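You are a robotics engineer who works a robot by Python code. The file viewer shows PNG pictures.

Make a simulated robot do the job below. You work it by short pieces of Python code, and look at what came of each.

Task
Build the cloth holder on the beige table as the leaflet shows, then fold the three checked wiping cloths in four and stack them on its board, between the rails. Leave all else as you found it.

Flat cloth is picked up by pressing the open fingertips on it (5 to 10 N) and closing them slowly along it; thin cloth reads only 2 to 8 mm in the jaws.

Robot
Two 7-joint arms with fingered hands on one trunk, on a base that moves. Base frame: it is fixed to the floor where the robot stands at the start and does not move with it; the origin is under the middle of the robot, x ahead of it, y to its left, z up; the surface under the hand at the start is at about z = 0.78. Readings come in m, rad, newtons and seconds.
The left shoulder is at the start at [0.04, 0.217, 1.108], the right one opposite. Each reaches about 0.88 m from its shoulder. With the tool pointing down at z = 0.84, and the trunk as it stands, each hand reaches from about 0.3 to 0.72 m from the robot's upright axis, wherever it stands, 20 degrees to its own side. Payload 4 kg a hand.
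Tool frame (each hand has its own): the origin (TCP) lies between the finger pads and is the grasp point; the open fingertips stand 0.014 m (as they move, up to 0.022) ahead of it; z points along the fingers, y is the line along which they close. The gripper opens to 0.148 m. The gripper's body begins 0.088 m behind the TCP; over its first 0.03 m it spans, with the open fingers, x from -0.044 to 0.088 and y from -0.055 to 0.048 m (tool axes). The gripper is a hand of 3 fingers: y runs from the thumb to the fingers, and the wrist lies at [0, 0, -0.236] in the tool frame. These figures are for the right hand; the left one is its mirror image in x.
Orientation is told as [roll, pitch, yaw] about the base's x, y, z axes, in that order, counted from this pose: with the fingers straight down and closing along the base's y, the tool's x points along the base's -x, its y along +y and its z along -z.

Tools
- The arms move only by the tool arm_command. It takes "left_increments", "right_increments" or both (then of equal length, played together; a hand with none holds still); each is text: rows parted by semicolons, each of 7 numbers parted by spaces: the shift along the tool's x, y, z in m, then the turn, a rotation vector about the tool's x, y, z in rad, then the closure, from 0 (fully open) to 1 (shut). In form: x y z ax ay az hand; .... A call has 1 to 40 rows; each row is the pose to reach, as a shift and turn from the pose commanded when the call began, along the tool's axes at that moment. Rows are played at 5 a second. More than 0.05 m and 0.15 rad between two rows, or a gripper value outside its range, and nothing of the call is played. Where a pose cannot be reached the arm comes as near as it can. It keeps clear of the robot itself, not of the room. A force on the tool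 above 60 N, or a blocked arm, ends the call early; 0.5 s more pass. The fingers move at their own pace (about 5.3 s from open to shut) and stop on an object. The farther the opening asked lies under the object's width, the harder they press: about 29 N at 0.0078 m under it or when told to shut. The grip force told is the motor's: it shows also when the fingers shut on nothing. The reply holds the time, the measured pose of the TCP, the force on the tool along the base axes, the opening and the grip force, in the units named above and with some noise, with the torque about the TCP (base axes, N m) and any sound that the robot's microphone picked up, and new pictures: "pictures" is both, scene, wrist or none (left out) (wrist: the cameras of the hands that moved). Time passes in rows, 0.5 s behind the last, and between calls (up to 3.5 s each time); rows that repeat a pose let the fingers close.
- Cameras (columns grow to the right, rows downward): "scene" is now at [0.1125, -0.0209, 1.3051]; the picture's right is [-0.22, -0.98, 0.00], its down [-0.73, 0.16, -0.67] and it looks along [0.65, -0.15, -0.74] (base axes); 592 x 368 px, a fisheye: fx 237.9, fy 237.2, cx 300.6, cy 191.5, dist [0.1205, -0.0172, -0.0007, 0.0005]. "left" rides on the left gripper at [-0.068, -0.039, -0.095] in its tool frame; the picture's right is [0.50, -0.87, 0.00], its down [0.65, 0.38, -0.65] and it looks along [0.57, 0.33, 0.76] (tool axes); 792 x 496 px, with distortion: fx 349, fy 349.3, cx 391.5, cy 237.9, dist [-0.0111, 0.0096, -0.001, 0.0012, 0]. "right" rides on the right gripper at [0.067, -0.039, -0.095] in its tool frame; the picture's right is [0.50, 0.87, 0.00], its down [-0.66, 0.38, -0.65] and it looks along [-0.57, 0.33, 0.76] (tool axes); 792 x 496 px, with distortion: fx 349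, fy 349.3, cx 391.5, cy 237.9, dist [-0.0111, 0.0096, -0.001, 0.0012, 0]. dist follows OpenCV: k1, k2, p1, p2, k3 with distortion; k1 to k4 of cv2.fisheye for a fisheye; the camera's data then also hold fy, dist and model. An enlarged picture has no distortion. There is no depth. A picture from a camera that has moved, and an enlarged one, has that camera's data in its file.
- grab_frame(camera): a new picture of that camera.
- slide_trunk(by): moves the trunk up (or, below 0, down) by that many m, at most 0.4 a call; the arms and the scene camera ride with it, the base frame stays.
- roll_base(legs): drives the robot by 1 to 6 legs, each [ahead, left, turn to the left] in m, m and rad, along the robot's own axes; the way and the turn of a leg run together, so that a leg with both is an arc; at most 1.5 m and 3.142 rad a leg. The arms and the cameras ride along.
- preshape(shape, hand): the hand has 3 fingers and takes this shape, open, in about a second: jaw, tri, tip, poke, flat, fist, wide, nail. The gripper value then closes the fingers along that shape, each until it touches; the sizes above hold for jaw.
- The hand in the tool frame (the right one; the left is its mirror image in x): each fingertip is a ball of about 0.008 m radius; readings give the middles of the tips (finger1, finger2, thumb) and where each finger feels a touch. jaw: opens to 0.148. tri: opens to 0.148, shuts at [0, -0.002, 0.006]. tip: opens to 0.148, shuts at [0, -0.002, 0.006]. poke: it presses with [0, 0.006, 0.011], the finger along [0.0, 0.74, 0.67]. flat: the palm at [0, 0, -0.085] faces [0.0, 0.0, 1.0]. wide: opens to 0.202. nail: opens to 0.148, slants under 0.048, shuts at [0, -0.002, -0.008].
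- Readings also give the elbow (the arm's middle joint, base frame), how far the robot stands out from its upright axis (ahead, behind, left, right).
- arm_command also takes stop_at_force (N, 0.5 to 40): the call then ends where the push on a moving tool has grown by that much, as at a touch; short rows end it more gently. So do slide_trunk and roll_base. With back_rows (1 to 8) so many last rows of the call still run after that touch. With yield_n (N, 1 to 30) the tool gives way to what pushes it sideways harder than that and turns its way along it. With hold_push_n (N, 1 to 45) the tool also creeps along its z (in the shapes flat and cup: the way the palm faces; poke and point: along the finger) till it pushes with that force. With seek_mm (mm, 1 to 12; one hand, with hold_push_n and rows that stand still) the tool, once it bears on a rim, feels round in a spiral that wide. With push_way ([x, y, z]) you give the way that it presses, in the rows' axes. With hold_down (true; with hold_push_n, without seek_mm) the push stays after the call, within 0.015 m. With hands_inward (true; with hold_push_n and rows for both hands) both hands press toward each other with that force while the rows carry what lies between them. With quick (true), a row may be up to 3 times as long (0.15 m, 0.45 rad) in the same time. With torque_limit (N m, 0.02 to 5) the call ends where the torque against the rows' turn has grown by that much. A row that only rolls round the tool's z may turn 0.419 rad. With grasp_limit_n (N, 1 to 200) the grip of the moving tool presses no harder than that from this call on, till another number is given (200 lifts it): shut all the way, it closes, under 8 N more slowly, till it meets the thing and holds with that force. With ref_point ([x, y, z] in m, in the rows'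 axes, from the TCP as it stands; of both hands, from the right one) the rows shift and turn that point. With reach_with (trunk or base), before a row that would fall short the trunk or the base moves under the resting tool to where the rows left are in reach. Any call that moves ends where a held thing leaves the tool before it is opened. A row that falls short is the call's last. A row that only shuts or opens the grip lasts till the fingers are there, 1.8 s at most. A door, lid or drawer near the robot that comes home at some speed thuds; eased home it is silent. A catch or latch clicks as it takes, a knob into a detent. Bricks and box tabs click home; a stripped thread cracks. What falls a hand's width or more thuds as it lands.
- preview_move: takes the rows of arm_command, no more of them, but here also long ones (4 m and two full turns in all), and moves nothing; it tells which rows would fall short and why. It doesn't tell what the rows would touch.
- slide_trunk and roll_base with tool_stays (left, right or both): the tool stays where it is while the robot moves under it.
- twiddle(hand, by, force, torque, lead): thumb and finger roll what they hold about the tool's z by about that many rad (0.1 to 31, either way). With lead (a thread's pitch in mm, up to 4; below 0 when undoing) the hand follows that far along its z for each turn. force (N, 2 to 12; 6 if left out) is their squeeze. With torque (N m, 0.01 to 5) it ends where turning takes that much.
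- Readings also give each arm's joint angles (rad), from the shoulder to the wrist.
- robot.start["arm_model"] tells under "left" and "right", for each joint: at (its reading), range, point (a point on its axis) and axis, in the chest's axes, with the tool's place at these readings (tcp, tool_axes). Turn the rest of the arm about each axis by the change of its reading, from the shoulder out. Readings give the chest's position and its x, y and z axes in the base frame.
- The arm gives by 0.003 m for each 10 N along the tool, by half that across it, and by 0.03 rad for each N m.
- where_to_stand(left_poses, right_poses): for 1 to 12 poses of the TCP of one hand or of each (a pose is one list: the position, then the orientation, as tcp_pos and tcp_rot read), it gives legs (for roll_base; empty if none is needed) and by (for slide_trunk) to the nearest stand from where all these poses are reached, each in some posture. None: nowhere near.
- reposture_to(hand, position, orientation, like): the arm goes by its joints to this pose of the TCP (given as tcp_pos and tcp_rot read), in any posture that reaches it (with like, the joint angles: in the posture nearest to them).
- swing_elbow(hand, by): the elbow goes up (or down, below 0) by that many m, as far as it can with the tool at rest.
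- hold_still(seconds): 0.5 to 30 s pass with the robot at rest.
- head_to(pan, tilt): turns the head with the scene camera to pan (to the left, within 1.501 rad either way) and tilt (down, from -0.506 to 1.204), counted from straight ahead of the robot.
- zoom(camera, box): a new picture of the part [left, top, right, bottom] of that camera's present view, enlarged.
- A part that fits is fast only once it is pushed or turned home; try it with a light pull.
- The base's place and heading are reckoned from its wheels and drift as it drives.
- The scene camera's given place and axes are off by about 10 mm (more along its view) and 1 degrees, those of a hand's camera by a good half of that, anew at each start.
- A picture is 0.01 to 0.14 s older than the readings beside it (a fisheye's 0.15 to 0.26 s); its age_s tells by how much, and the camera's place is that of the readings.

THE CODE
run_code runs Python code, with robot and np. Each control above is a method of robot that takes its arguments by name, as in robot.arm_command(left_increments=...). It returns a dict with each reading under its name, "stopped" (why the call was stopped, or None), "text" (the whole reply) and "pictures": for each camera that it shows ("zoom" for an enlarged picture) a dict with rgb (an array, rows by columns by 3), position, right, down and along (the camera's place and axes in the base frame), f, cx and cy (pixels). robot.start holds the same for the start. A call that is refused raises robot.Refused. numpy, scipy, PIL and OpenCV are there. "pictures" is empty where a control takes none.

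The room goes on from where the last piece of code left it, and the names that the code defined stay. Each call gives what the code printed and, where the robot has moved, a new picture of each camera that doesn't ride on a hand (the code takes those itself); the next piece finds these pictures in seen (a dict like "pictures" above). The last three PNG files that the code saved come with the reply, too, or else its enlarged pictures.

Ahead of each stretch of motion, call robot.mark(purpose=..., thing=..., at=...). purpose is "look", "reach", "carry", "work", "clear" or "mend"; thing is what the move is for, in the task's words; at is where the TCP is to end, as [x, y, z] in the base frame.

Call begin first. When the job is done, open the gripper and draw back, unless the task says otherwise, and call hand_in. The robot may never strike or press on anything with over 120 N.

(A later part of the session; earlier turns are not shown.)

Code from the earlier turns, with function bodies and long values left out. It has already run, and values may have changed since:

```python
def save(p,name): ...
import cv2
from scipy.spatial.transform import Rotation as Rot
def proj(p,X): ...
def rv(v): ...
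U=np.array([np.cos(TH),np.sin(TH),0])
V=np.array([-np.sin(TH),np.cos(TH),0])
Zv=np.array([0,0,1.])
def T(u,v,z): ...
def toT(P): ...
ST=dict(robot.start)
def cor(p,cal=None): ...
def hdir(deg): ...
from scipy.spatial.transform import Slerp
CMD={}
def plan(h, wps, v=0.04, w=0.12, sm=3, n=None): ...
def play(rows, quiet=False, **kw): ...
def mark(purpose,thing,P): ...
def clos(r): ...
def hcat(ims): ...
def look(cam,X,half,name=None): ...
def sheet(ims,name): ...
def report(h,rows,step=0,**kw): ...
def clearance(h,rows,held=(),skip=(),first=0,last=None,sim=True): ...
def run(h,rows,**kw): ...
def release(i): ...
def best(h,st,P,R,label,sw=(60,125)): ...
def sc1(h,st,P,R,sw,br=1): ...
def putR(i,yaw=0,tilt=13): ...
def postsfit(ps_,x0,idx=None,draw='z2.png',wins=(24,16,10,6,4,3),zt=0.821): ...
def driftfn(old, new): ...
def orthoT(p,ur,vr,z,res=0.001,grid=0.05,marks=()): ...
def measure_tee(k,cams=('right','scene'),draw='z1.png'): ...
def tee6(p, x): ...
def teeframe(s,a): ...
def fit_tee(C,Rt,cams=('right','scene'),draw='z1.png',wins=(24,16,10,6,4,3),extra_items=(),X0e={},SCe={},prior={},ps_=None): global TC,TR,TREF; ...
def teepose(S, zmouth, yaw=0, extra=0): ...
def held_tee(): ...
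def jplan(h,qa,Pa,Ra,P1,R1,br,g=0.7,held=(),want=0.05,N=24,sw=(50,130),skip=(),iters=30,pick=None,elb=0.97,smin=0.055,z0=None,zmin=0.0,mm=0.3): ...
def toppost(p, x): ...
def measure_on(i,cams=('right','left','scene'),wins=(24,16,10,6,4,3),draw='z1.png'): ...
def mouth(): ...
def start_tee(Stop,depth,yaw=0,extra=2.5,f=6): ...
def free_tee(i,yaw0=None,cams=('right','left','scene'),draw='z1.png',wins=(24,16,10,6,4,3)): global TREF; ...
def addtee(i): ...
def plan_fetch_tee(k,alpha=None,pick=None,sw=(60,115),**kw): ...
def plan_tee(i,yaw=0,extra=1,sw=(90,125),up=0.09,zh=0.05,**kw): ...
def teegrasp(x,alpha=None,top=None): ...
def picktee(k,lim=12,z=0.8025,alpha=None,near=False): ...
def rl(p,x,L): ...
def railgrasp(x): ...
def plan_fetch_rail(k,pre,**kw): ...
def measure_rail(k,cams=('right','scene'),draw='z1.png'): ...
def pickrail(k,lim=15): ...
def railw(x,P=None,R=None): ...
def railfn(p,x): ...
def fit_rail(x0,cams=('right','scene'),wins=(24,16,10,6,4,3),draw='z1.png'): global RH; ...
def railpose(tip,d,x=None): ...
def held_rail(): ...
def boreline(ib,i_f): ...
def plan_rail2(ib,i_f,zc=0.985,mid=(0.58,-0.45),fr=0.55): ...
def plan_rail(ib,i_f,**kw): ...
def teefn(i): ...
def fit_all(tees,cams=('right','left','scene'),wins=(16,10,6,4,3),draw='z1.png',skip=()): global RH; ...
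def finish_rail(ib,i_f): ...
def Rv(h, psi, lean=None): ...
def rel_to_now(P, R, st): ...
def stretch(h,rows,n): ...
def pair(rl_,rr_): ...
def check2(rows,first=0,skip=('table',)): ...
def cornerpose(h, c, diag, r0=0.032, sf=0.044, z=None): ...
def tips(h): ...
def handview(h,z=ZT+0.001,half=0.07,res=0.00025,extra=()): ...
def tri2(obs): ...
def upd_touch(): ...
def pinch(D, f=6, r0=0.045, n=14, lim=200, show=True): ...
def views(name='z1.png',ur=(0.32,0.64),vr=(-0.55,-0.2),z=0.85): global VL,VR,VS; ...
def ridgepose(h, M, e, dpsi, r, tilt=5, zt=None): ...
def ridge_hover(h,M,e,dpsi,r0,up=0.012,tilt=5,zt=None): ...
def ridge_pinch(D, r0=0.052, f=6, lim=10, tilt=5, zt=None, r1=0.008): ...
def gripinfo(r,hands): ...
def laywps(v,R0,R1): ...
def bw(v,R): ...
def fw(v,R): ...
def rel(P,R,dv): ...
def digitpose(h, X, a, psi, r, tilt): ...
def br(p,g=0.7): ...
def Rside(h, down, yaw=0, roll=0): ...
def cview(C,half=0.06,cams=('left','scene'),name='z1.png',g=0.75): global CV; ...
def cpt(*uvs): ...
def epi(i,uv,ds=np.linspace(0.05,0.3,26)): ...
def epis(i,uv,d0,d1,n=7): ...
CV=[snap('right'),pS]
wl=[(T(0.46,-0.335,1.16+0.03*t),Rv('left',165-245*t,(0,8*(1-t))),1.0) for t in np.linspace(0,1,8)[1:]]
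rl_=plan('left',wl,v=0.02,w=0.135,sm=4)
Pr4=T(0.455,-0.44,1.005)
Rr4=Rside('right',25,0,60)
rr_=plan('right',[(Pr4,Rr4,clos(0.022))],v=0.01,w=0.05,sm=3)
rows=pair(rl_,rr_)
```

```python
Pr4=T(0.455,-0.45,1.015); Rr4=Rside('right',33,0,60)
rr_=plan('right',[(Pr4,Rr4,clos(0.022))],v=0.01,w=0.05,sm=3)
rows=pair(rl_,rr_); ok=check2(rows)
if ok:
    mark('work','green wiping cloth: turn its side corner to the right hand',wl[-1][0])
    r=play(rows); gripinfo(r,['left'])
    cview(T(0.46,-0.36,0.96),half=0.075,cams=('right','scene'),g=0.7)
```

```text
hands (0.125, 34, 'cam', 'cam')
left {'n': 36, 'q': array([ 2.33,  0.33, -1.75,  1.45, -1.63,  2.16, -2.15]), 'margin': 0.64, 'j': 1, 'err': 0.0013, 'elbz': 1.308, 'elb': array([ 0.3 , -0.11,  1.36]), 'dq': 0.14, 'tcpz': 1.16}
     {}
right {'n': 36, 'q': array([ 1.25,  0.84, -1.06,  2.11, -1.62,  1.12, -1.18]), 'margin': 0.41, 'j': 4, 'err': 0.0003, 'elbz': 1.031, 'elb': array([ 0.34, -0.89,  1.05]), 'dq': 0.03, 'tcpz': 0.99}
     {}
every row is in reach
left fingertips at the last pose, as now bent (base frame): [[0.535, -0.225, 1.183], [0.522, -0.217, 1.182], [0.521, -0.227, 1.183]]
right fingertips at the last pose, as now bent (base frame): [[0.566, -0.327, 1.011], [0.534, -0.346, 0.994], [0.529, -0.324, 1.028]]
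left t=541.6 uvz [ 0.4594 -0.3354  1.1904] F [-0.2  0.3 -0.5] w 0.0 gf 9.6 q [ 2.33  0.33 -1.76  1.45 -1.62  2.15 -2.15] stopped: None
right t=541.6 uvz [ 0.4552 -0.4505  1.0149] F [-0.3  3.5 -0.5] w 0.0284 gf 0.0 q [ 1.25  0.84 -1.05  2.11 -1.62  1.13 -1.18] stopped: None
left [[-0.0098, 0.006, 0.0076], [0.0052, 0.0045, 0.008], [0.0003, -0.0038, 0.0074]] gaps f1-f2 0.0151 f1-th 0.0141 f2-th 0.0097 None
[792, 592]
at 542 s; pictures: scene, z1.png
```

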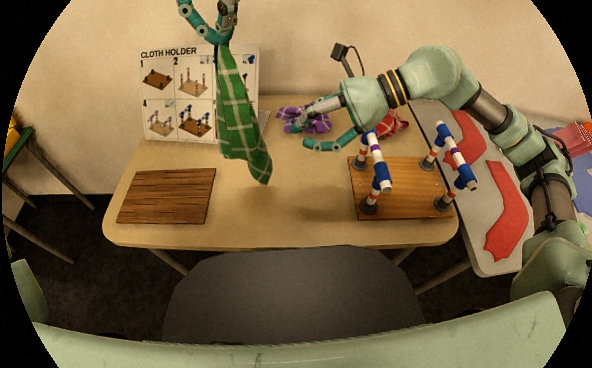

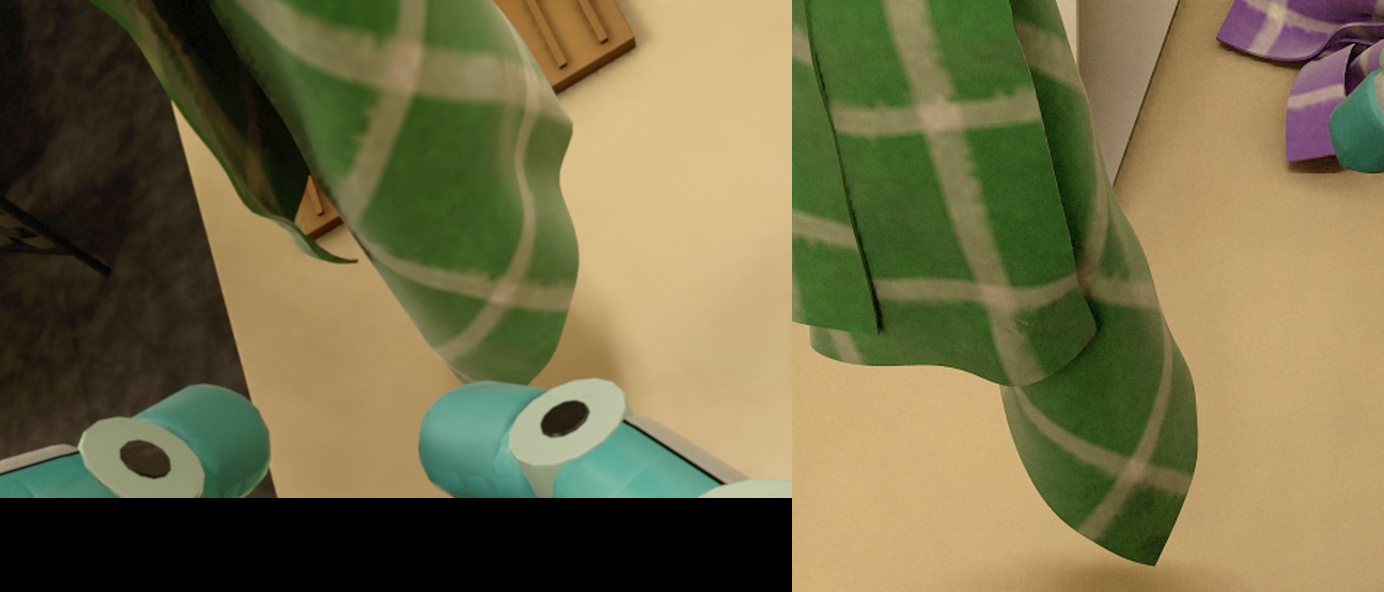

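```python
print(cpt((357,262),(1098,332)))
CV0=CV
for uv in ((295,222),(240,200),(190,125)): epis(0,uv,0.15,0.27,5)
pL=look('left',[T(0.46,-0.335,1.15),T(0.40,-0.40,0.9),T(0.52,-0.40,0.9),T(0.40,-0.27,0.9),T(0.52,-0.27,0.9)],5); pS=look('scene',[T(0.46,-0.335,1.21),T(0.46,-0.335,0.83),T(0.46,-0.28,1.0),T(0.46,-0.42,1.0)],5)
save(hcat([br(pL,0.7),br(pS,0.7)]),'z1.png')
```

```text
(array([ 0.4538, -0.3623,  0.955 ]), array([0.0011, 0.0011]))
(295, 222)
      [1226  111] [ 0.463 -0.399  1.02 ]
      [1152  205] [ 0.456 -0.38   0.998]
      [1082  292] [ 0.448 -0.361  0.976]
      [1017  375] [ 0.441 -0.342  0.954]
      [956 453] [ 0.433 -0.323  0.932]
(240, 200)
      [1204  107] [ 0.457 -0.395  1.026]
      [1124  202] [ 0.449 -0.375  1.005]
      [1049  291] [ 0.44  -0.355  0.985]
      [978 376] [ 0.431 -0.335  0.964]
      [911 457] [ 0.422 -0.315  0.944]
(190, 125)
      [1160   74] [ 0.457 -0.386  1.036]
      [1071  165] [ 0.448 -0.364  1.017]
      [987 253] [ 0.439 -0.343  0.998]
      [906 336] [ 0.43  -0.321  0.98 ]
      [829 415] [ 0.421 -0.299  0.961]
at 542 s; pictures: z1.png
```

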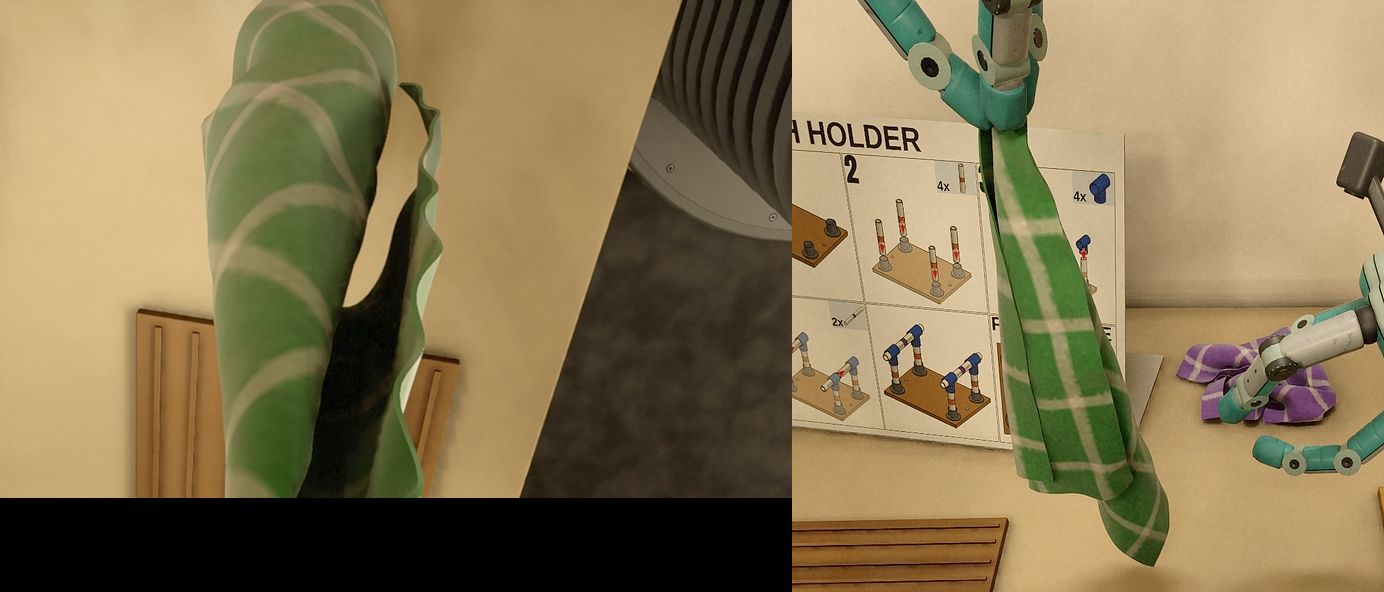

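```python
Rg=Rside('right',33,-15,60); Xg=T(0.4385,-0.346,0.972); Pg=Xg-0.006*Rg[:,2]
appr=hdir(85)*np.cos(0.45)-Zv*np.sin(0.45)
rr_=plan('right',[(Pg-0.04*appr,Rg,clos(0.021))],v=0.012,w=0.06,sm=3)
print(report('right',rr_),clearance('right',rr_)); rr2=plan('right',[(Pg-0.04*appr,Rg,clos(0.021)),(Pg,Rg,clos(0.021))],v=0.012,w=0.06,sm=3); print(report('right',rr2),clearance('right',rr2))
for t in ST['right_fingertips']: print(np.round(toT(Pg+Rg@np.array(t)),3))
```

```text
{'n': 9, 'q': array([ 1.23,  0.68, -1.14,  2.35, -2.3 ,  1.14, -0.42]), 'margin': 0.16, 'j': 4, 'err': 0.0007, 'elbz': 1.034, 'elb': array([ 0.37, -0.84,  1.03]), 'dq': 0.13, 'tcpz': 0.993} {'tee1': (0.035, 8, 'arm0.0'), 'railR': (0.035, 8, 'arm0.0')}
{'n': 13, 'q': array([ 1.21,  0.58, -1.19,  2.3 , -2.42,  1.15, -0.38]), 'margin': 0.17, 'j': 4, 'err': 0.0007, 'elbz': 1.019, 'elb': array([ 0.39, -0.81,  1.02]), 'dq': 0.13, 'tcpz': 0.975} {'tee1': (0.016, 12, 'arm0.0'), 'railR': (0.017, 12, 'arm0.0'), 'post1': (0.044, 12, 'arm0.0')}
[ 0.46  -0.353  0.972]
[ 0.426 -0.353  0.956]
[ 0.43  -0.334  0.987]
at 542 s; pictures: none, as the robot has not moved
```

```python
for dn,yw in ((33,0),(45,0),(45,-10),(55,-10),(55,-20),(45,-20)):
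    Rg=Rside('right',dn,yw,60); Pg=Xg-0.006*Rg[:,2]
    rr2=plan('right',[(Pg-0.04*appr,Rg,clos(0.021)),(Pg,Rg,clos(0.021))],v=0.012,w=0.06,sm=3); print(dn,yw,report('right',rr2),clearance('right',rr2))
```

```text
33 0 {'n': 13, 'q': array([ 1.23,  0.59, -1.18,  2.12, -1.94,  1.04, -0.88]), 'margin': 0.36, 'j': 4, 'err': 0.0004, 'elbz': 1.026, 'elb': array([ 0.39, -0.81,  1.03]), 'dq': 0.04, 'tcpz': 0.975} {'tee1': (0.021, 12, 'arm0.0'), 'railR': (0.023, 12, 'arm0.0'), 'post1': (0.05, 12, 'arm0.0')}
45 0 {'n': 13, 'q': array([ 1.39,  0.52, -1.26,  2.08, -1.97,  1.24, -0.84]), 'margin': 0.38, 'j': 4, 'err': 0.0005, 'elbz': 1.054, 'elb': array([ 0.41, -0.79,  1.07]), 'dq': 0.05, 'tcpz': 0.976} {'other': (0.052, 10, 'cam')}
45 -10 {'n': 13, 'q': array([ 1.4 ,  0.51, -1.27,  2.18, -2.19,  1.28, -0.54]), 'margin': 0.29, 'j': 4, 'err': 0.0006, 'elbz': 1.054, 'elb': array([ 0.41, -0.78,  1.07]), 'dq': 0.1, 'tcpz': 0.976} {'other': (0.055, 12, 'cam')}
55 -10 {'n': 14, 'q': array([ 1.53,  0.43, -1.34,  2.1 , -2.12,  1.42, -0.57]), 'margin': 0.34, 'j': 4, 'err': 0.0007, 'elbz': 1.054, 'elb': array([ 0.42, -0.76,  1.11]), 'dq': 0.09, 'tcpz': 0.977} {'other': (0.043, 10, 'cam')}
55 -20 {'n': 15, 'q': array([ 1.54,  0.41, -1.36,  2.17, -2.27,  1.49, -0.32]), 'margin': 0.28, 'j': 4, 'err': 0.0007, 'elbz': 1.054, 'elb': array([ 0.43, -0.75,  1.12]), 'dq': 0.11, 'tcpz': 0.977} {'other': (0.046, 11, 'cam')}
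45 -20 {'n': 14, 'q': array([ 1.41,  0.48, -1.29,  2.27, -2.41,  1.39, -0.27]), 'margin': 0.19, 'j': 4, 'err': 0.0007, 'elbz': 1.054, 'elb': array([ 0.41, -0.77,  1.08]), 'dq': 0.13, 'tcpz': 0.976} {'other': (0.058, 13, 'cam')}
at 542 s; pictures: none, as the robot has not moved
```

```python
Rg=Rside('right',45,-12,60); Pg=Xg-0.006*Rg[:,2]
rr_=plan('right',[(Pg-0.035*appr,Rg,clos(0.021))],v=0.012,w=0.06,sm=3)
mark('reach','green wiping cloth: second corner',Pg)
r=run('right',rr_)
cview(T(0.45,-0.36,0.975),half=0.045,cams=('right','scene'),g=0.7)
def drawtips(h,P,R,name='z1.png',g=0.7):
    ims=[]
    for p in CV:
        im=np.ascontiguousarray(br(p,g))
        for t in ST[h+'_fingertips']:
            X=P+R@np.array(t); q=proj(cor(p),np.array([X,X+0.008*np.array(p['right'])])); cv2.circle(im,tuple(int(a) for a in q[0]),int(np.linalg.norm(q[1]-q[0])),(255,255,0),1,cv2.LINE_AA)
        ims.append(im)
    save(hcat(ims),name)
drawtips('right',Pg,Rg)
```

```text
right t=544.7 uvz [ 0.435  -0.3819  0.9913] F [-0.8  2.2  0.1] w 0.0271 gf 0.1 q [ 1.44  0.6  -1.26  2.25 -2.14  1.28 -0.51] stopped: None
elbow [ 0.398 -0.814  1.088]
[792, 592]
at 545 s; pictures: scene, z1.png
```

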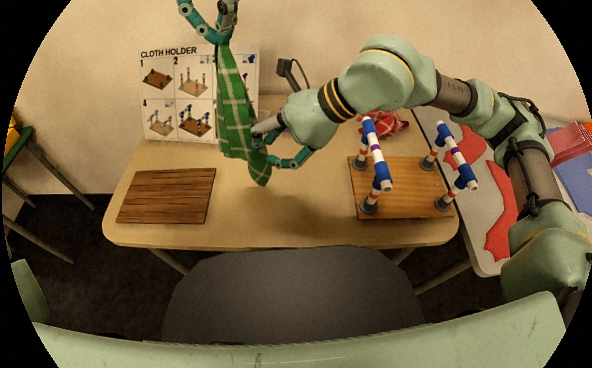

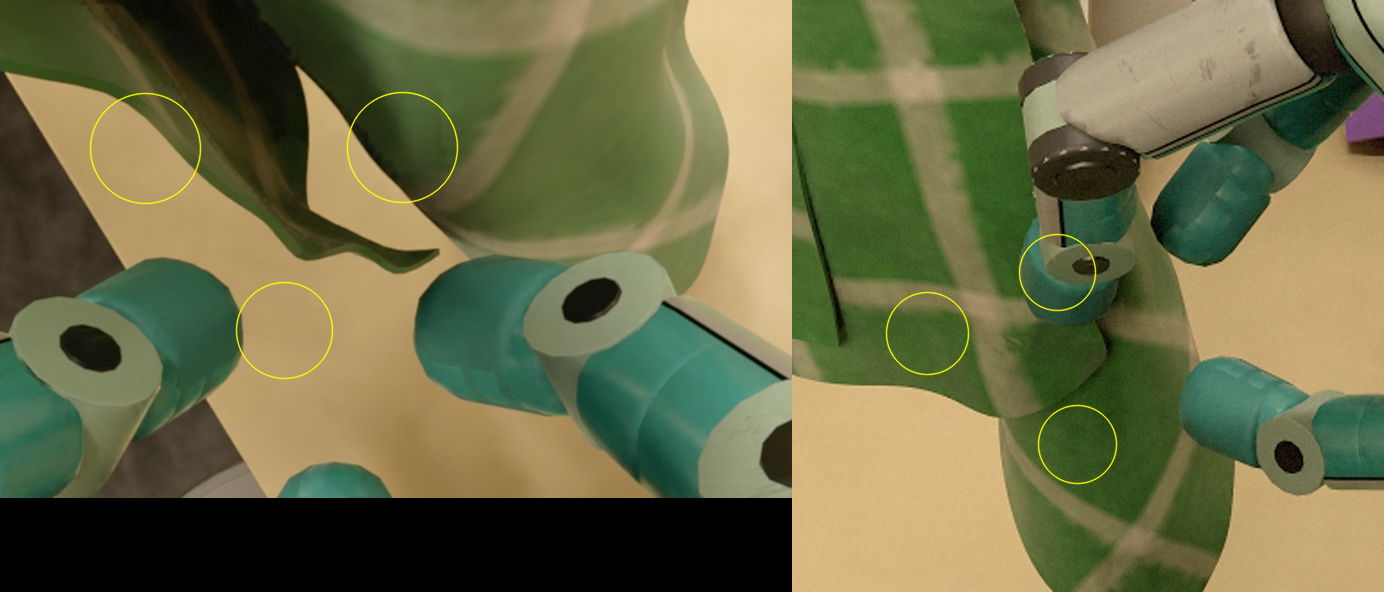

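```python
Pg=Pg+0.001*U
r=run('right',plan('right',[(Pg,Rg,clos(0.021))],v=0.008,sm=2))
cview(T(0.445,-0.35,0.972),half=0.04,cams=('right','scene'),g=0.7)
```

```text
right t=546.5 uvz [ 0.4391 -0.35    0.9765] F [-0.7  2.2  0.1] w 0.0271 gf 0.1 q [ 1.42  0.51 -1.29  2.2  -2.22  1.27 -0.47] stopped: None
elbow [ 0.411 -0.785  1.079]
[792, 592]
at 547 s; pictures: scene, z1.png
```

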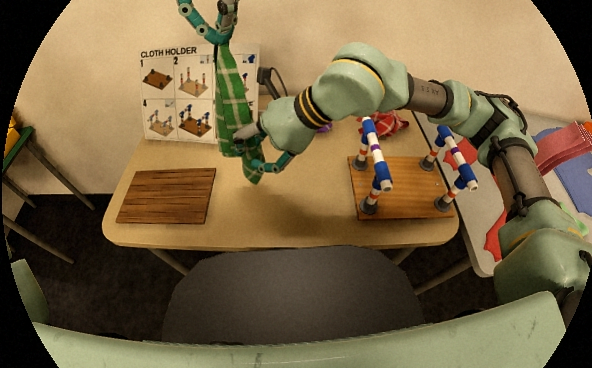

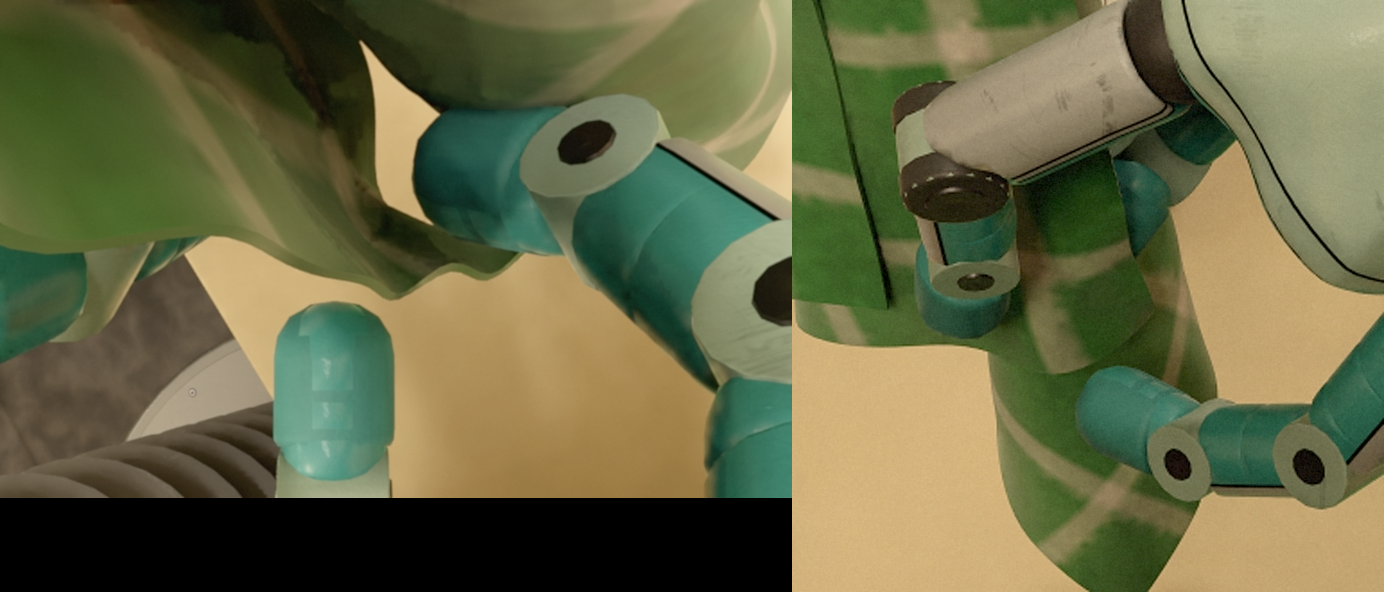

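```python
Pc=Pg+0.002*U
rows_=[(Pg+(Pc-Pg)*t,Rg,clos(0.021)+(1-clos(0.021))*t) for t in np.linspace(0,1,6)[1:]]+[(Pc,Rg,1.0)]*2
r=play({'right':rows_},grasp_limit_n=10); gripinfo(r,['right'])
cview(T(0.445,-0.35,0.972),half=0.04,cams=('right','scene'),g=0.7)
```

```text
right t=549.8 uvz [ 0.4406 -0.3501  0.9758] F [-0.7  2.5  0.5] w 0.0086 gf 10.6 q [ 1.42  0.51 -1.29  2.19 -2.22  1.27 -0.47] stopped: None
right [[0.0075, 0.0044, 0.0042], [-0.0073, 0.0031, 0.0045], [-0.0003, -0.0091, 0.0046]] gaps f1-f2 0.0149 f1-th 0.0156 f2-th 0.0141 None
[792, 592]
at 551 s; pictures: scene, z1.png
```

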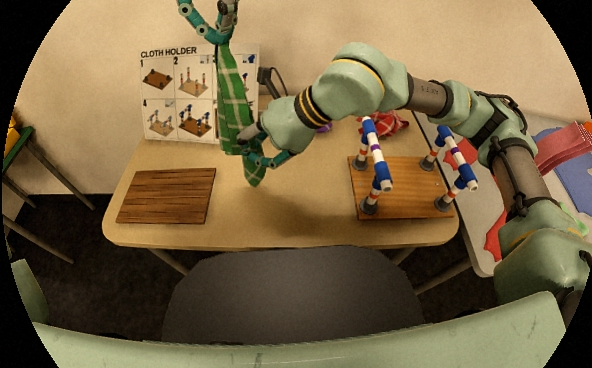

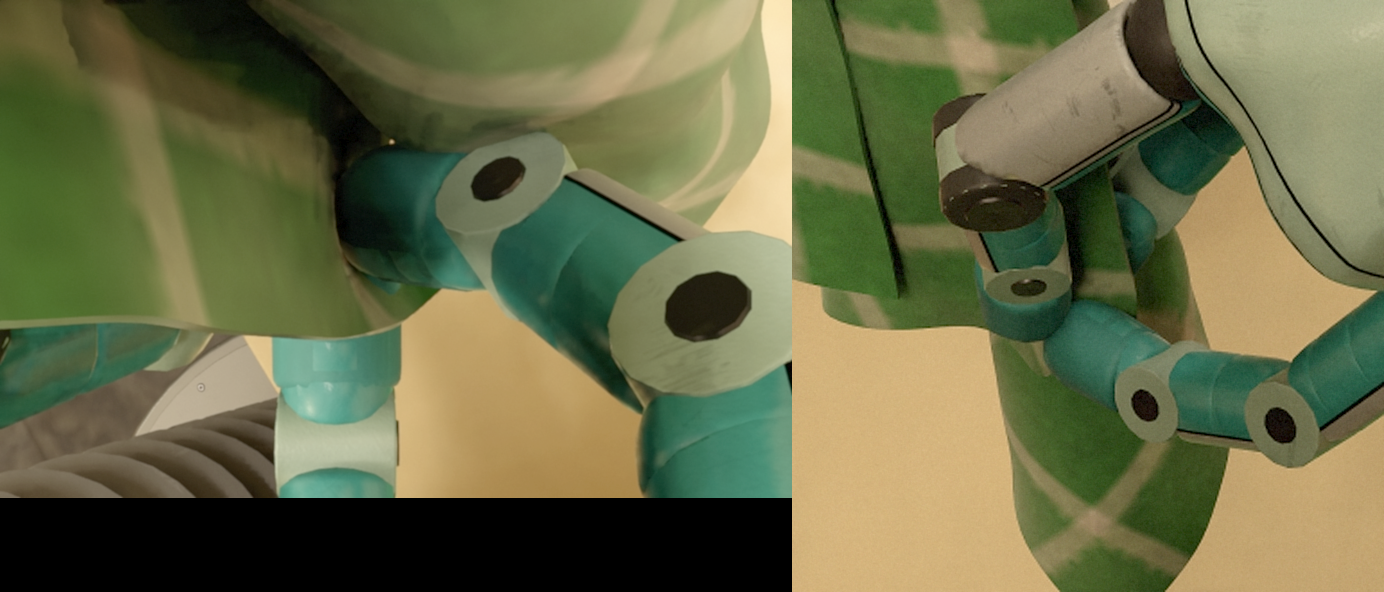

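```python
Pl,Rl=CMD['left']; Pr,Rr=CMD['right']
RlE=Rv('left',-65,(0,15)); RrE=Rv('right',50,(0,0))
def tipc(P,R): return P+0.006*R[:,2]
A0,B0=tipc(Pl,Rl),tipc(Pr,Rr); print(np.linalg.norm(A0-B0))
A1,B1=T(0.41,-0.278,1.05),T(0.41,-0.488,1.05)
def spread(A0,B0,A1,B1,Rl0,Rr0,Rl1,Rr1,n=8,dip=0.012):
    wl,wr=[],[]; d0,d1=B0-A0,B1-A1; L0,L1=np.linalg.norm(d0),np.linalg.norm(d1); ax=np.cross(d0,d1); an=np.arctan2(np.linalg.norm(ax),d0@d1); ax/=np.linalg.norm(ax)
    sl=Slerp([0,1],Rot.from_matrix([Rl0,Rl1])); sr=Slerp([0,1],Rot.from_matrix([Rr0,Rr1]))
    for t in np.linspace(0,1,n+1)[1:]:
        C=(A0+B0)/2*(1-t)+(A1+B1)/2*t; d=rv(ax*an*t)@d0/L0*(L0*(1-t)+L1*t-dip*np.sin(np.pi*t)**0.5*(t<0.999))
        Ra,Rb=sl(t).as_matrix(),sr(t).as_matrix()
        wl.append((C-d/2-0.006*Ra[:,2],Ra,1.0,1,2.2)); wr.append((C+d/2-0.006*Rb[:,2],Rb,1.0,1,2.2))
    return pair(plan('left',wl,w=1,sm=3),plan('right',wr,w=1,sm=3))
rows=spread(A0,B0,A1,B1,Rl,Rr,RlE,RrE); ok=check2(rows)
print([round(float(np.linalg.norm(tipc(*a[:2])-tipc(*b[:2]))),3) for a,b in zip(rows['left'],rows['right'])])
```

```text
0.2130897698154164
hands (0.046, 18, 'cam', 'cam')
left {'n': 21, 'q': array([ 2.02,  0.78, -1.6 ,  2.03, -1.59,  1.73, -1.51]), 'margin': 0.48, 'j': 4, 'err': 0.0004, 'elbz': 1.243, 'elb': array([0.28, 0.03, 1.24]), 'dq': 0.04, 'tcpz': 1.056}
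     {}
right {'n': 21, 'q': array([ 2.  ,  0.46, -1.52,  1.99, -1.79,  1.99, -0.96]), 'margin': 0.32, 'j': 4, 'err': 0.0006, 'elbz': 1.079, 'elb': array([ 0.39, -0.77,  1.27]), 'dq': 0.04, 'tcpz': 0.976}
     {}
every row is in reach
left fingertips at the last pose, as now bent (base frame): [[0.473, -0.178, 1.049], [0.459, -0.174, 1.046], [0.46, -0.183, 1.05]]
right fingertips at the last pose, as now bent (base frame): [[0.517, -0.383, 1.051], [0.504, -0.39, 1.051], [0.503, -0.376, 1.051]]
[0.213, 0.21, 0.207, 0.204, 0.203, 0.202, 0.201, 0.2, 0.199, 0.199, 0.199, 0.199, 0.199, 0.199, 0.2, 0.201, 0.202, 0.204, 0.208, 0.21, 0.21]
at 554 s; pictures: scene
```

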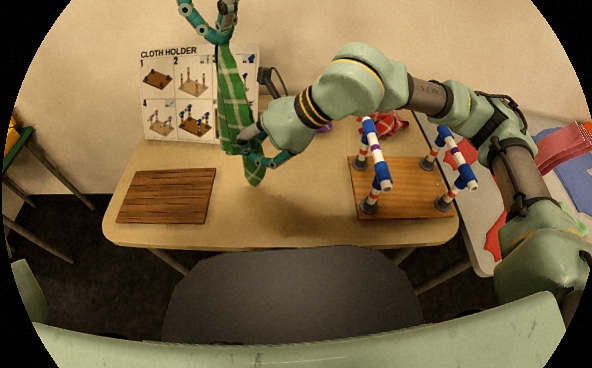

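```python
mark('work','green wiping cloth: spread it by two corners',rows['right'][-1][0])
r=play(rows); gripinfo(r,['left','right'])
views(ur=(0.36,0.50),vr=(-0.55,-0.22),z=1.1)
```

```text
left t=559.1 uvz [ 0.4097 -0.2761  1.0559] F [ 0.5 -3.5  1.1] w 0.0 gf 9.9 q [ 2.02  0.78 -1.59  2.04 -1.6   1.73 -1.5 ] stopped: None
right t=559.1 uvz [ 0.4097 -0.4862  1.0549] F [-0.5  2.6 -0.4] w 0.0083 gf 9.5 q [ 2.    0.46 -1.52  1.99 -1.78  1.98 -0.95] stopped: None
left [[-0.0098, 0.006, 0.0076], [0.0052, 0.0045, 0.008], [0.0003, -0.0038, 0.0074]] gaps f1-f2 0.0151 f1-th 0.0141 f2-th 0.0097 None
right [[0.0075, 0.0044, 0.0042], [-0.0072, 0.0024, 0.0044], [0.0006, -0.0106, 0.0053]] gaps f1-f2 0.0148 f1-th 0.0165 f2-th 0.0152 None
at 560 s; pictures: scene, z1.png
```

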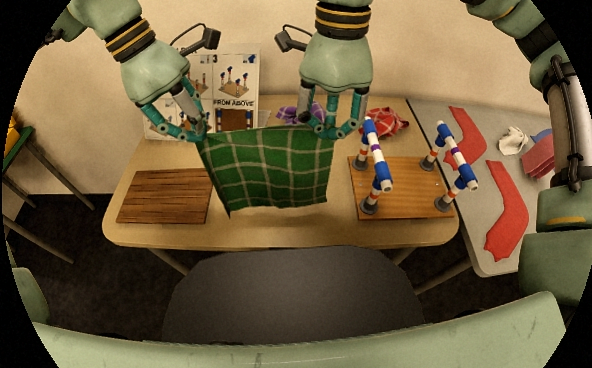

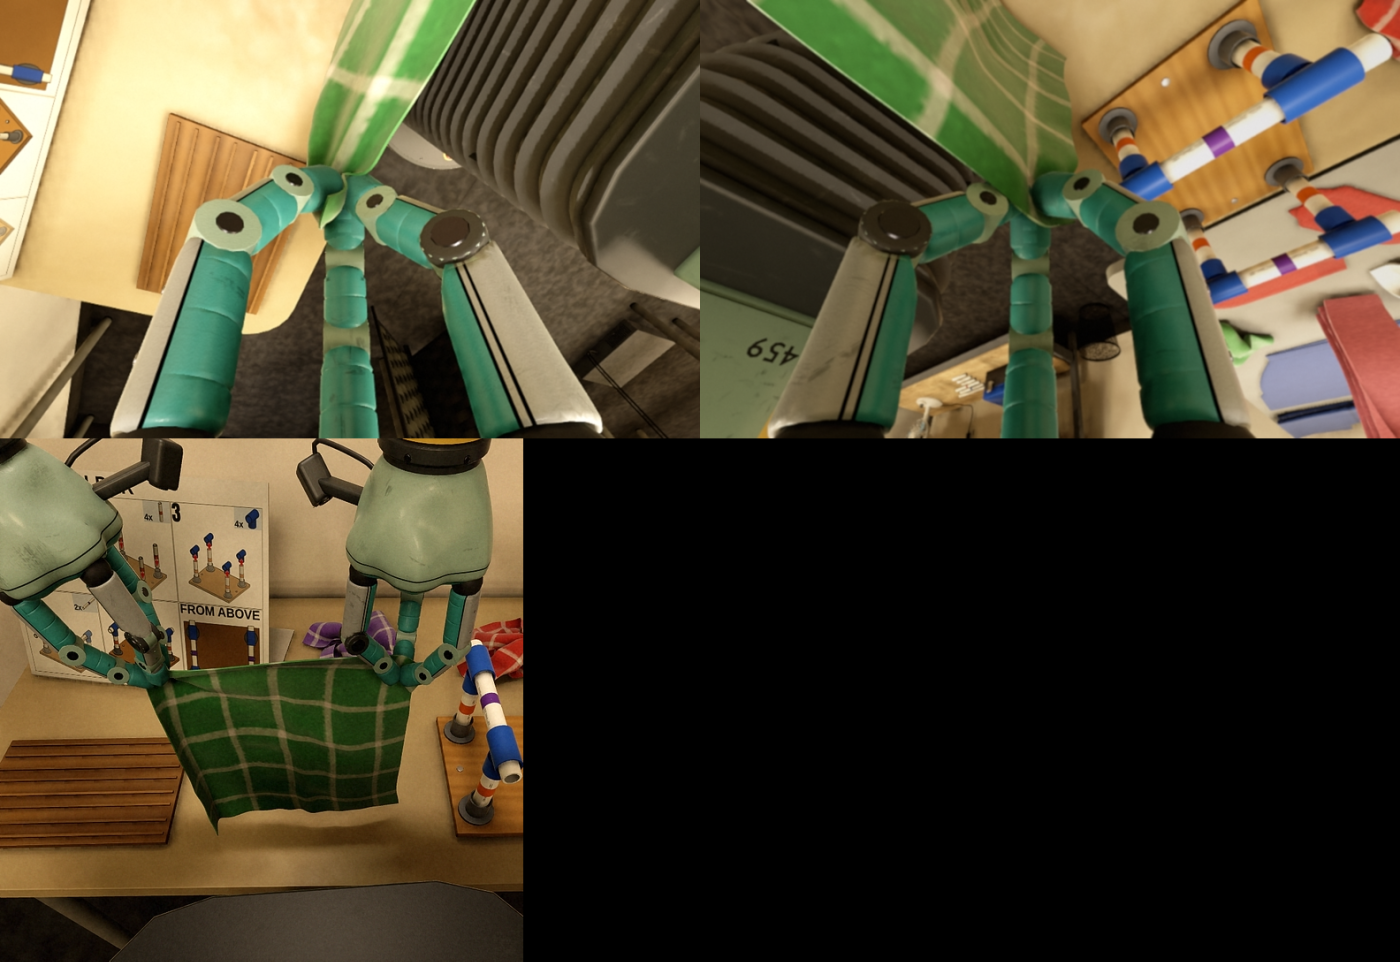

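```python
def tipwp(X,R,g=1.0,v=None,mr=0): return (X-0.006*R[:,2],R,g,v,mr)
def laypath(pts,vl,vr,psl,psr,v=0.02,sm=3,ol=15,orr=0):
    wl=[tipwp(T(u,vl,z),Rv('left',psl,(l,ol)),1.0) for u,z,l in pts]; wr=[tipwp(T(u,vr,z),Rv('right',psr,(l,orr)),1.0) for u,z,l in pts]
    return pair(plan('left',wl,v=v,sm=sm),plan('right',wr,v=v,sm=sm))
pts=[(0.385,1.035,0),(0.405,1.0,0),(0.465,0.945,-2),(0.535,0.895,-6),(0.585,0.868,-10)]
rows=laypath(pts,-0.280,-0.485,-65,50,v=0.016); ok=check2(rows)
```

```text
hands (0.041, 4, 'cam', 'cam')
left {'n': 22, 'q': array([ 1.63,  0.61, -1.74,  1.61, -1.88,  1.32, -1.63]), 'margin': 0.37, 'j': 4, 'err': 0.0005, 'elbz': 1.136, 'elb': array([ 0.35, -0.01,  1.14]), 'dq': 0.05, 'tcpz': 0.874}
     {'leaflet': (0.034, 21, 'pip')}
right {'n': 22, 'q': array([ 1.67,  0.38, -1.77,  1.6 , -2.14,  1.62, -1.09]), 'margin': 0.43, 'j': 4, 'err': 0.0005, 'elbz': 1.15, 'elb': array([ 0.43, -0.74,  1.15]), 'dq': 0.05, 'tcpz': 0.874}
     {'tee2': (0.057, 20, 'pip')}
every row is in reach
left fingertips at the last pose, as now bent (base frame): [[0.644, -0.141, 0.869], [0.631, -0.136, 0.864], [0.631, -0.146, 0.868]]
right fingertips at the last pose, as now bent (base frame): [[0.687, -0.34, 0.872], [0.674, -0.348, 0.869], [0.674, -0.334, 0.869]]
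at 560 s; pictures: scene
```

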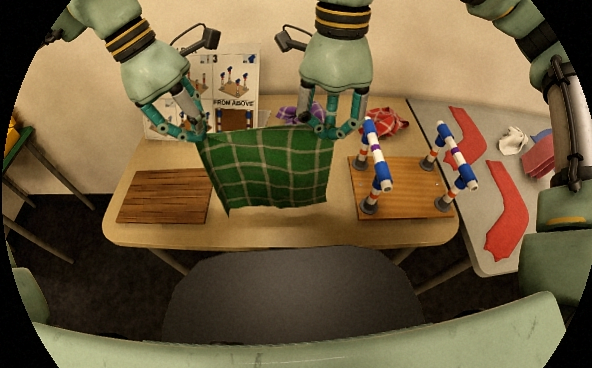

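```python
mark('work','green wiping cloth: lay its lower half for the first fold',rows['right'][-1][0])
r=play(rows); gripinfo(r,['left','right'])
def topview(ur=(0.32,0.66),vr=(-0.60,-0.18),z=0.7815,name='z1.png',res=0.0005,marks=(),g=0.8):
    global TV
    TV=look('scene',[T(u,v,zz) for u in ur for v in vr for zz in (0.78,0.80)],2)
    im=orthoT(TV,ur,vr,z,res=res,marks=marks); im=(255*(im/255.)**g).astype(np.uint8); save(hcat([im,br(TV,g)]),name)
topview()
```

```text
left t=565.0 uvz [ 0.5833 -0.2779  0.8734] F [ 0.1 -1.6  0.3] w 0.0 gf 9.7 q [ 1.62  0.61 -1.72  1.6  -1.89  1.34 -1.64] stopped: None
right t=565.0 uvz [ 0.5844 -0.4845  0.8738] F [-1.   1.   0.2] w 0.0079 gf 9.7 q [ 1.68  0.38 -1.78  1.6  -2.13  1.61 -1.09] stopped: None
left [[-0.0098, 0.006, 0.0076], [0.0052, 0.0045, 0.008], [0.0003, -0.0038, 0.0074]] gaps f1-f2 0.0151 f1-th 0.0141 f2-th 0.0097 None
right [[0.0075, 0.0044, 0.0042], [-0.0072, 0.0024, 0.0044], [0.0003, -0.009, 0.0047]] gaps f1-f2 0.0148 f1-th 0.0152 f2-th 0.0136 None
at 565 s; pictures: scene, z1.png
```

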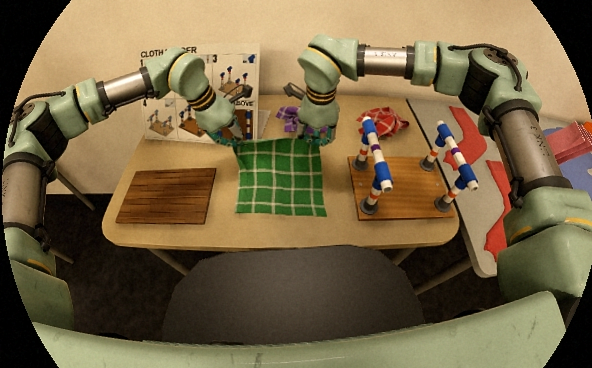

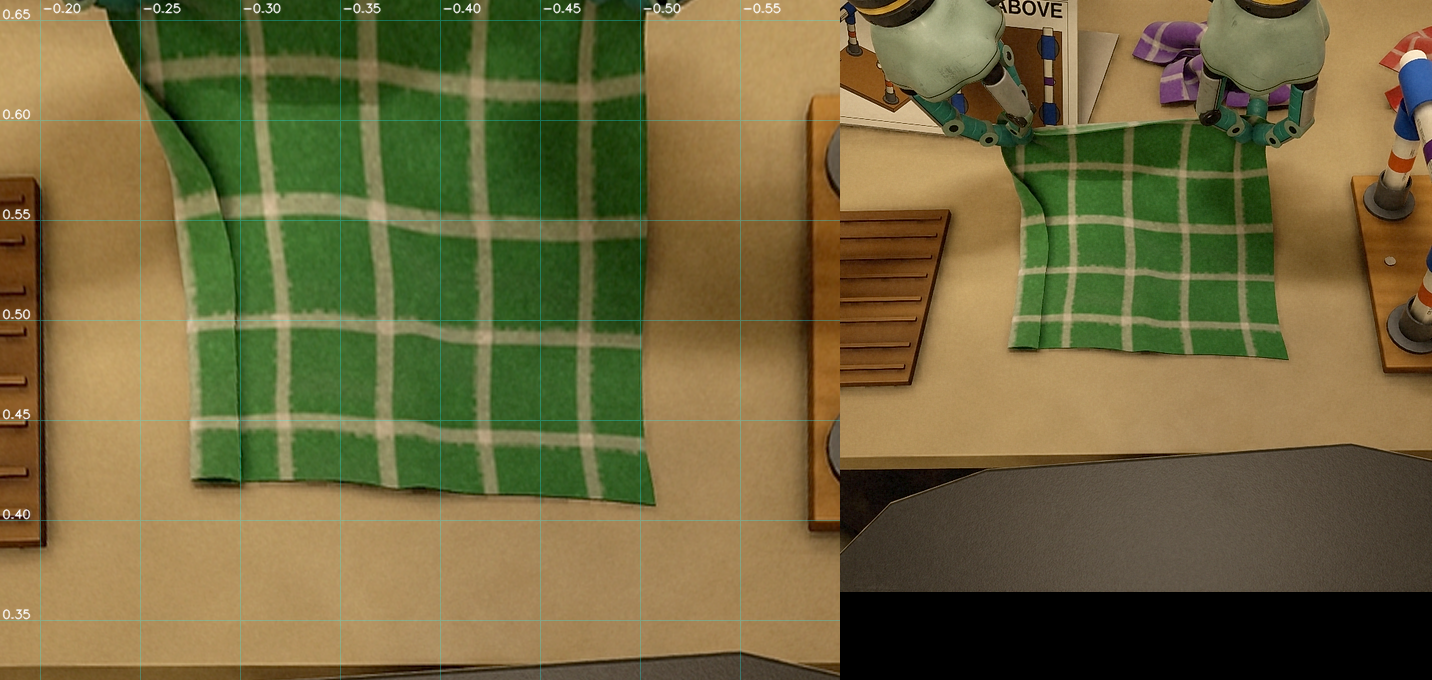

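```python
def laypath2(pts,v=0.02,sm=3,ol=15,orr=0,psr=50):
    # pts: (u, z, lean, v left, v right, psi left)
    wl=[tipwp(T(u,vl,z),Rv('left',ps,(l,ol)),1.0) for u,z,l,vl,vr,ps in pts]; wr=[tipwp(T(u,vr,z),Rv('right',psr,(l,orr)),1.0) for u,z,l,vl,vr,ps in pts]
    return pair(plan('left',wl,v=v,w=0.3,sm=sm),plan('right',wr,v=v,w=0.3,sm=sm))
pts=[(0.52,0.92,-6,-0.275,-0.48,-75),(0.44,0.99,-2,-0.268,-0.473,-92),(0.39,1.045,0,-0.262,-0.467,-105)]
rows=laypath2(pts,v=0.02); ok=check2(rows)
if ok:
    mark('mend','green wiping cloth: lift it to free the turned-over edge',rows['right'][-1][0])
    r=play(rows); gripinfo(r,['left','right'])
    views(ur=(0.34,0.48),vr=(-0.53,-0.2),z=1.08)
```

```text
hands (0.041, 5, 'cam', 'cam')
left {'n': 17, 'q': array([ 2.04,  0.85, -1.61,  2.11, -1.58,  1.71, -2.19]), 'margin': 0.4, 'j': 4, 'err': 0.0008, 'elbz': 1.133, 'elb': array([0.26, 0.05, 1.24]), 'dq': 0.05, 'tcpz': 0.874}
     {'leaflet': (0.035, 0, 'pip')}
right {'n': 17, 'q': array([ 2.  ,  0.4 , -1.5 ,  2.02, -1.76,  1.96, -0.85]), 'margin': 0.49, 'j': 4, 'err': 0.0006, 'elbz': 1.154, 'elb': array([ 0.4 , -0.75,  1.27]), 'dq': 0.04, 'tcpz': 0.875}
     {'tee2': (0.057, 0, 'pip')}
every row is in reach
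left fingertips at the last pose, as now bent (base frame): [[0.449, -0.174, 1.046], [0.441, -0.162, 1.041], [0.435, -0.17, 1.044]]
right fingertips at the last pose, as now bent (base frame): [[0.493, -0.367, 1.046], [0.479, -0.373, 1.046], [0.479, -0.36, 1.045]]
left t=569.7 uvz [ 0.3901 -0.2608  1.0504] F [ 0.6 -0.6  0.2] w 0.0 gf 9.8 q [ 2.04  0.84 -1.62  2.11 -1.58  1.7  -2.18] stopped: None
right t=569.7 uvz [ 0.3899 -0.4668  1.0503] F [-0.3 -0.2  0.4] w 0.0079 gf 9.9 q [ 1.98  0.4  -1.5   2.03 -1.78  1.96 -0.84] stopped: None
left [[-0.0105, 0.0045, 0.007], [0.0052, 0.0045, 0.008], [0.0003, -0.0038, 0.0074]] gaps f1-f2 0.0157 f1-th 0.0136 f2-th 0.0097 None
right [[0.0075, 0.0044, 0.0042], [-0.0063, 0.0022, 0.0032], [0.0003, -0.009, 0.0047]] gaps f1-f2 0.0140 f1-th 0.0152 f2-th 0.0131 None
at 570 s; pictures: scene, z1.png
```

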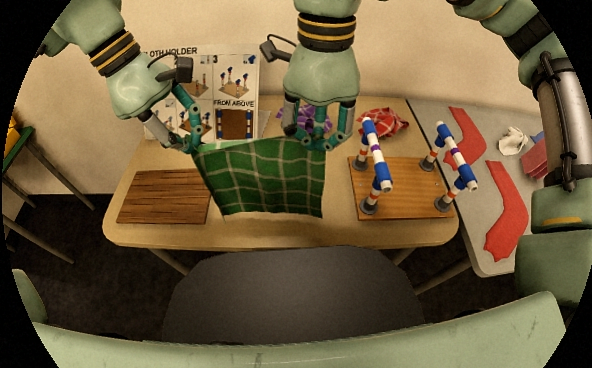

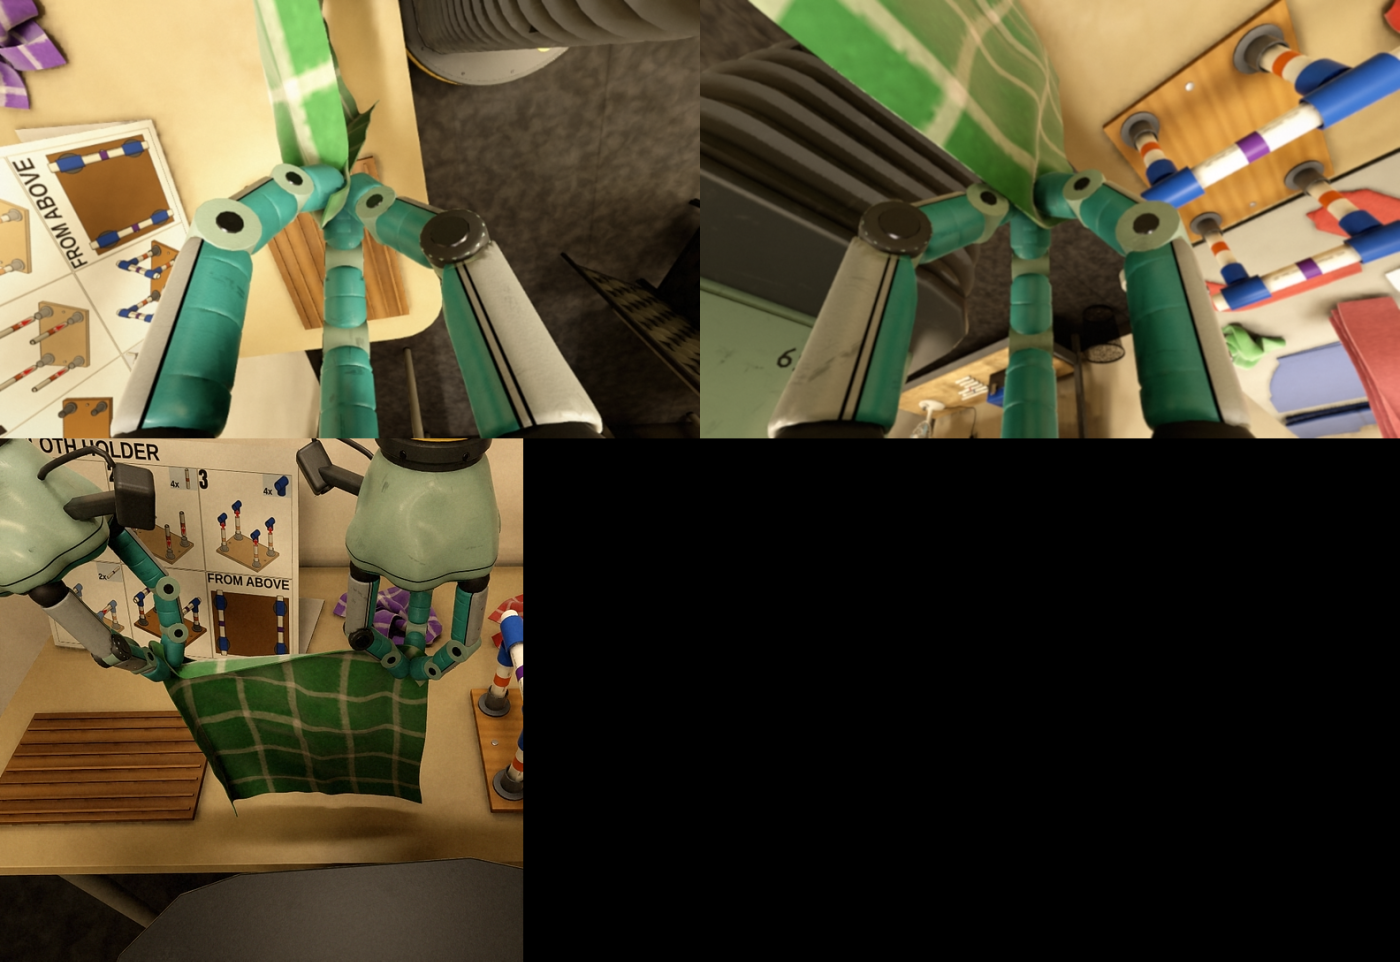

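```python
cview(T(0.38,-0.28,0.86),half=0.07,cams=('left','scene'),g=0.6)
```

```text
[792, 592]
at 571 s; pictures: z1.png
```

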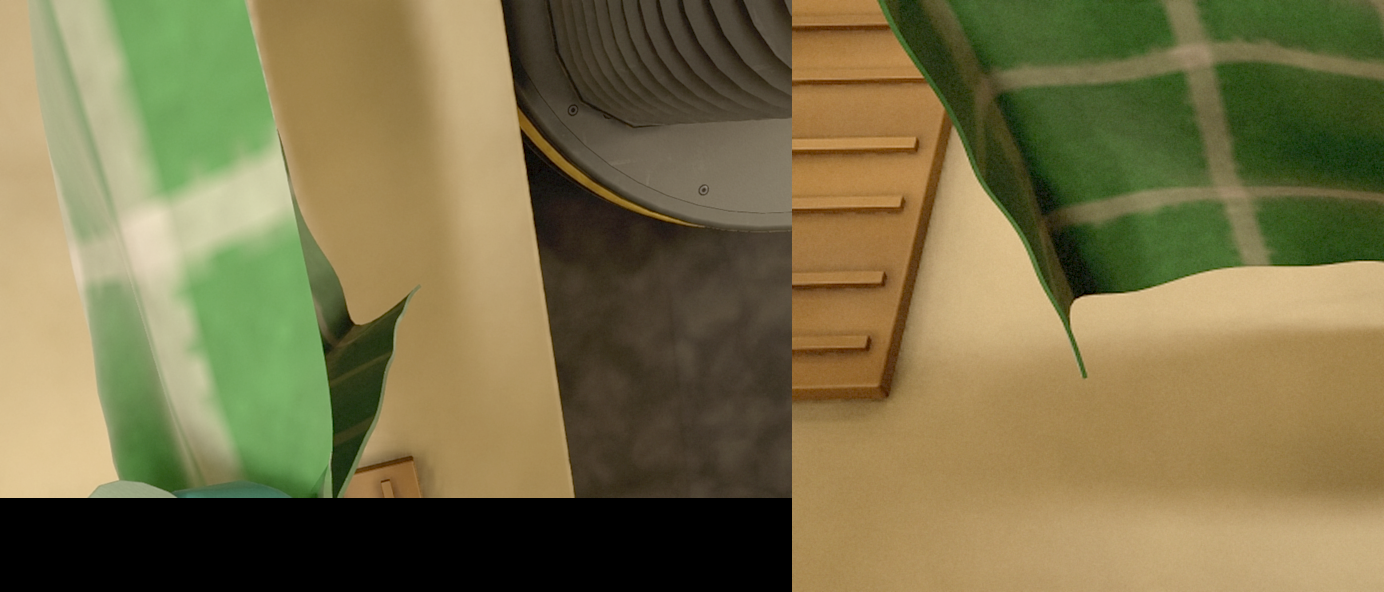

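```python
a=look('scene',[T(0.39,-0.262,1.03)+0.05*x for x in (U,-U,V,-V,Zv,-Zv)],0); b=look('scene',[T(0.39,-0.467,1.03)+0.05*x for x in (U,-U,V,-V,Zv,-Zv)],0)
c=look('left',[T(0.39,-0.262,1.045)+0.025*x for x in (U,-U,V,-V,Zv,-Zv)],0); d=look('right',[T(0.39,-0.467,1.045)+0.025*x for x in (U,-U,V,-V,Zv,-Zv)],0)
sheet([br(a,0.6),br(b,0.6),br(c,0.7),br(d,0.7)],'z1.png')
for h in ('left','right'): print([np.round(t,3) for t in tips(h)])
```

```text
[array([ 0.397, -0.271,  1.046]), array([ 0.393, -0.257,  1.041]), array([ 0.386, -0.263,  1.043])]
[array([ 0.399, -0.468,  1.046]), array([ 0.385, -0.471,  1.047]), array([ 0.387, -0.458,  1.046])]
at 571 s; pictures: z1.png
```

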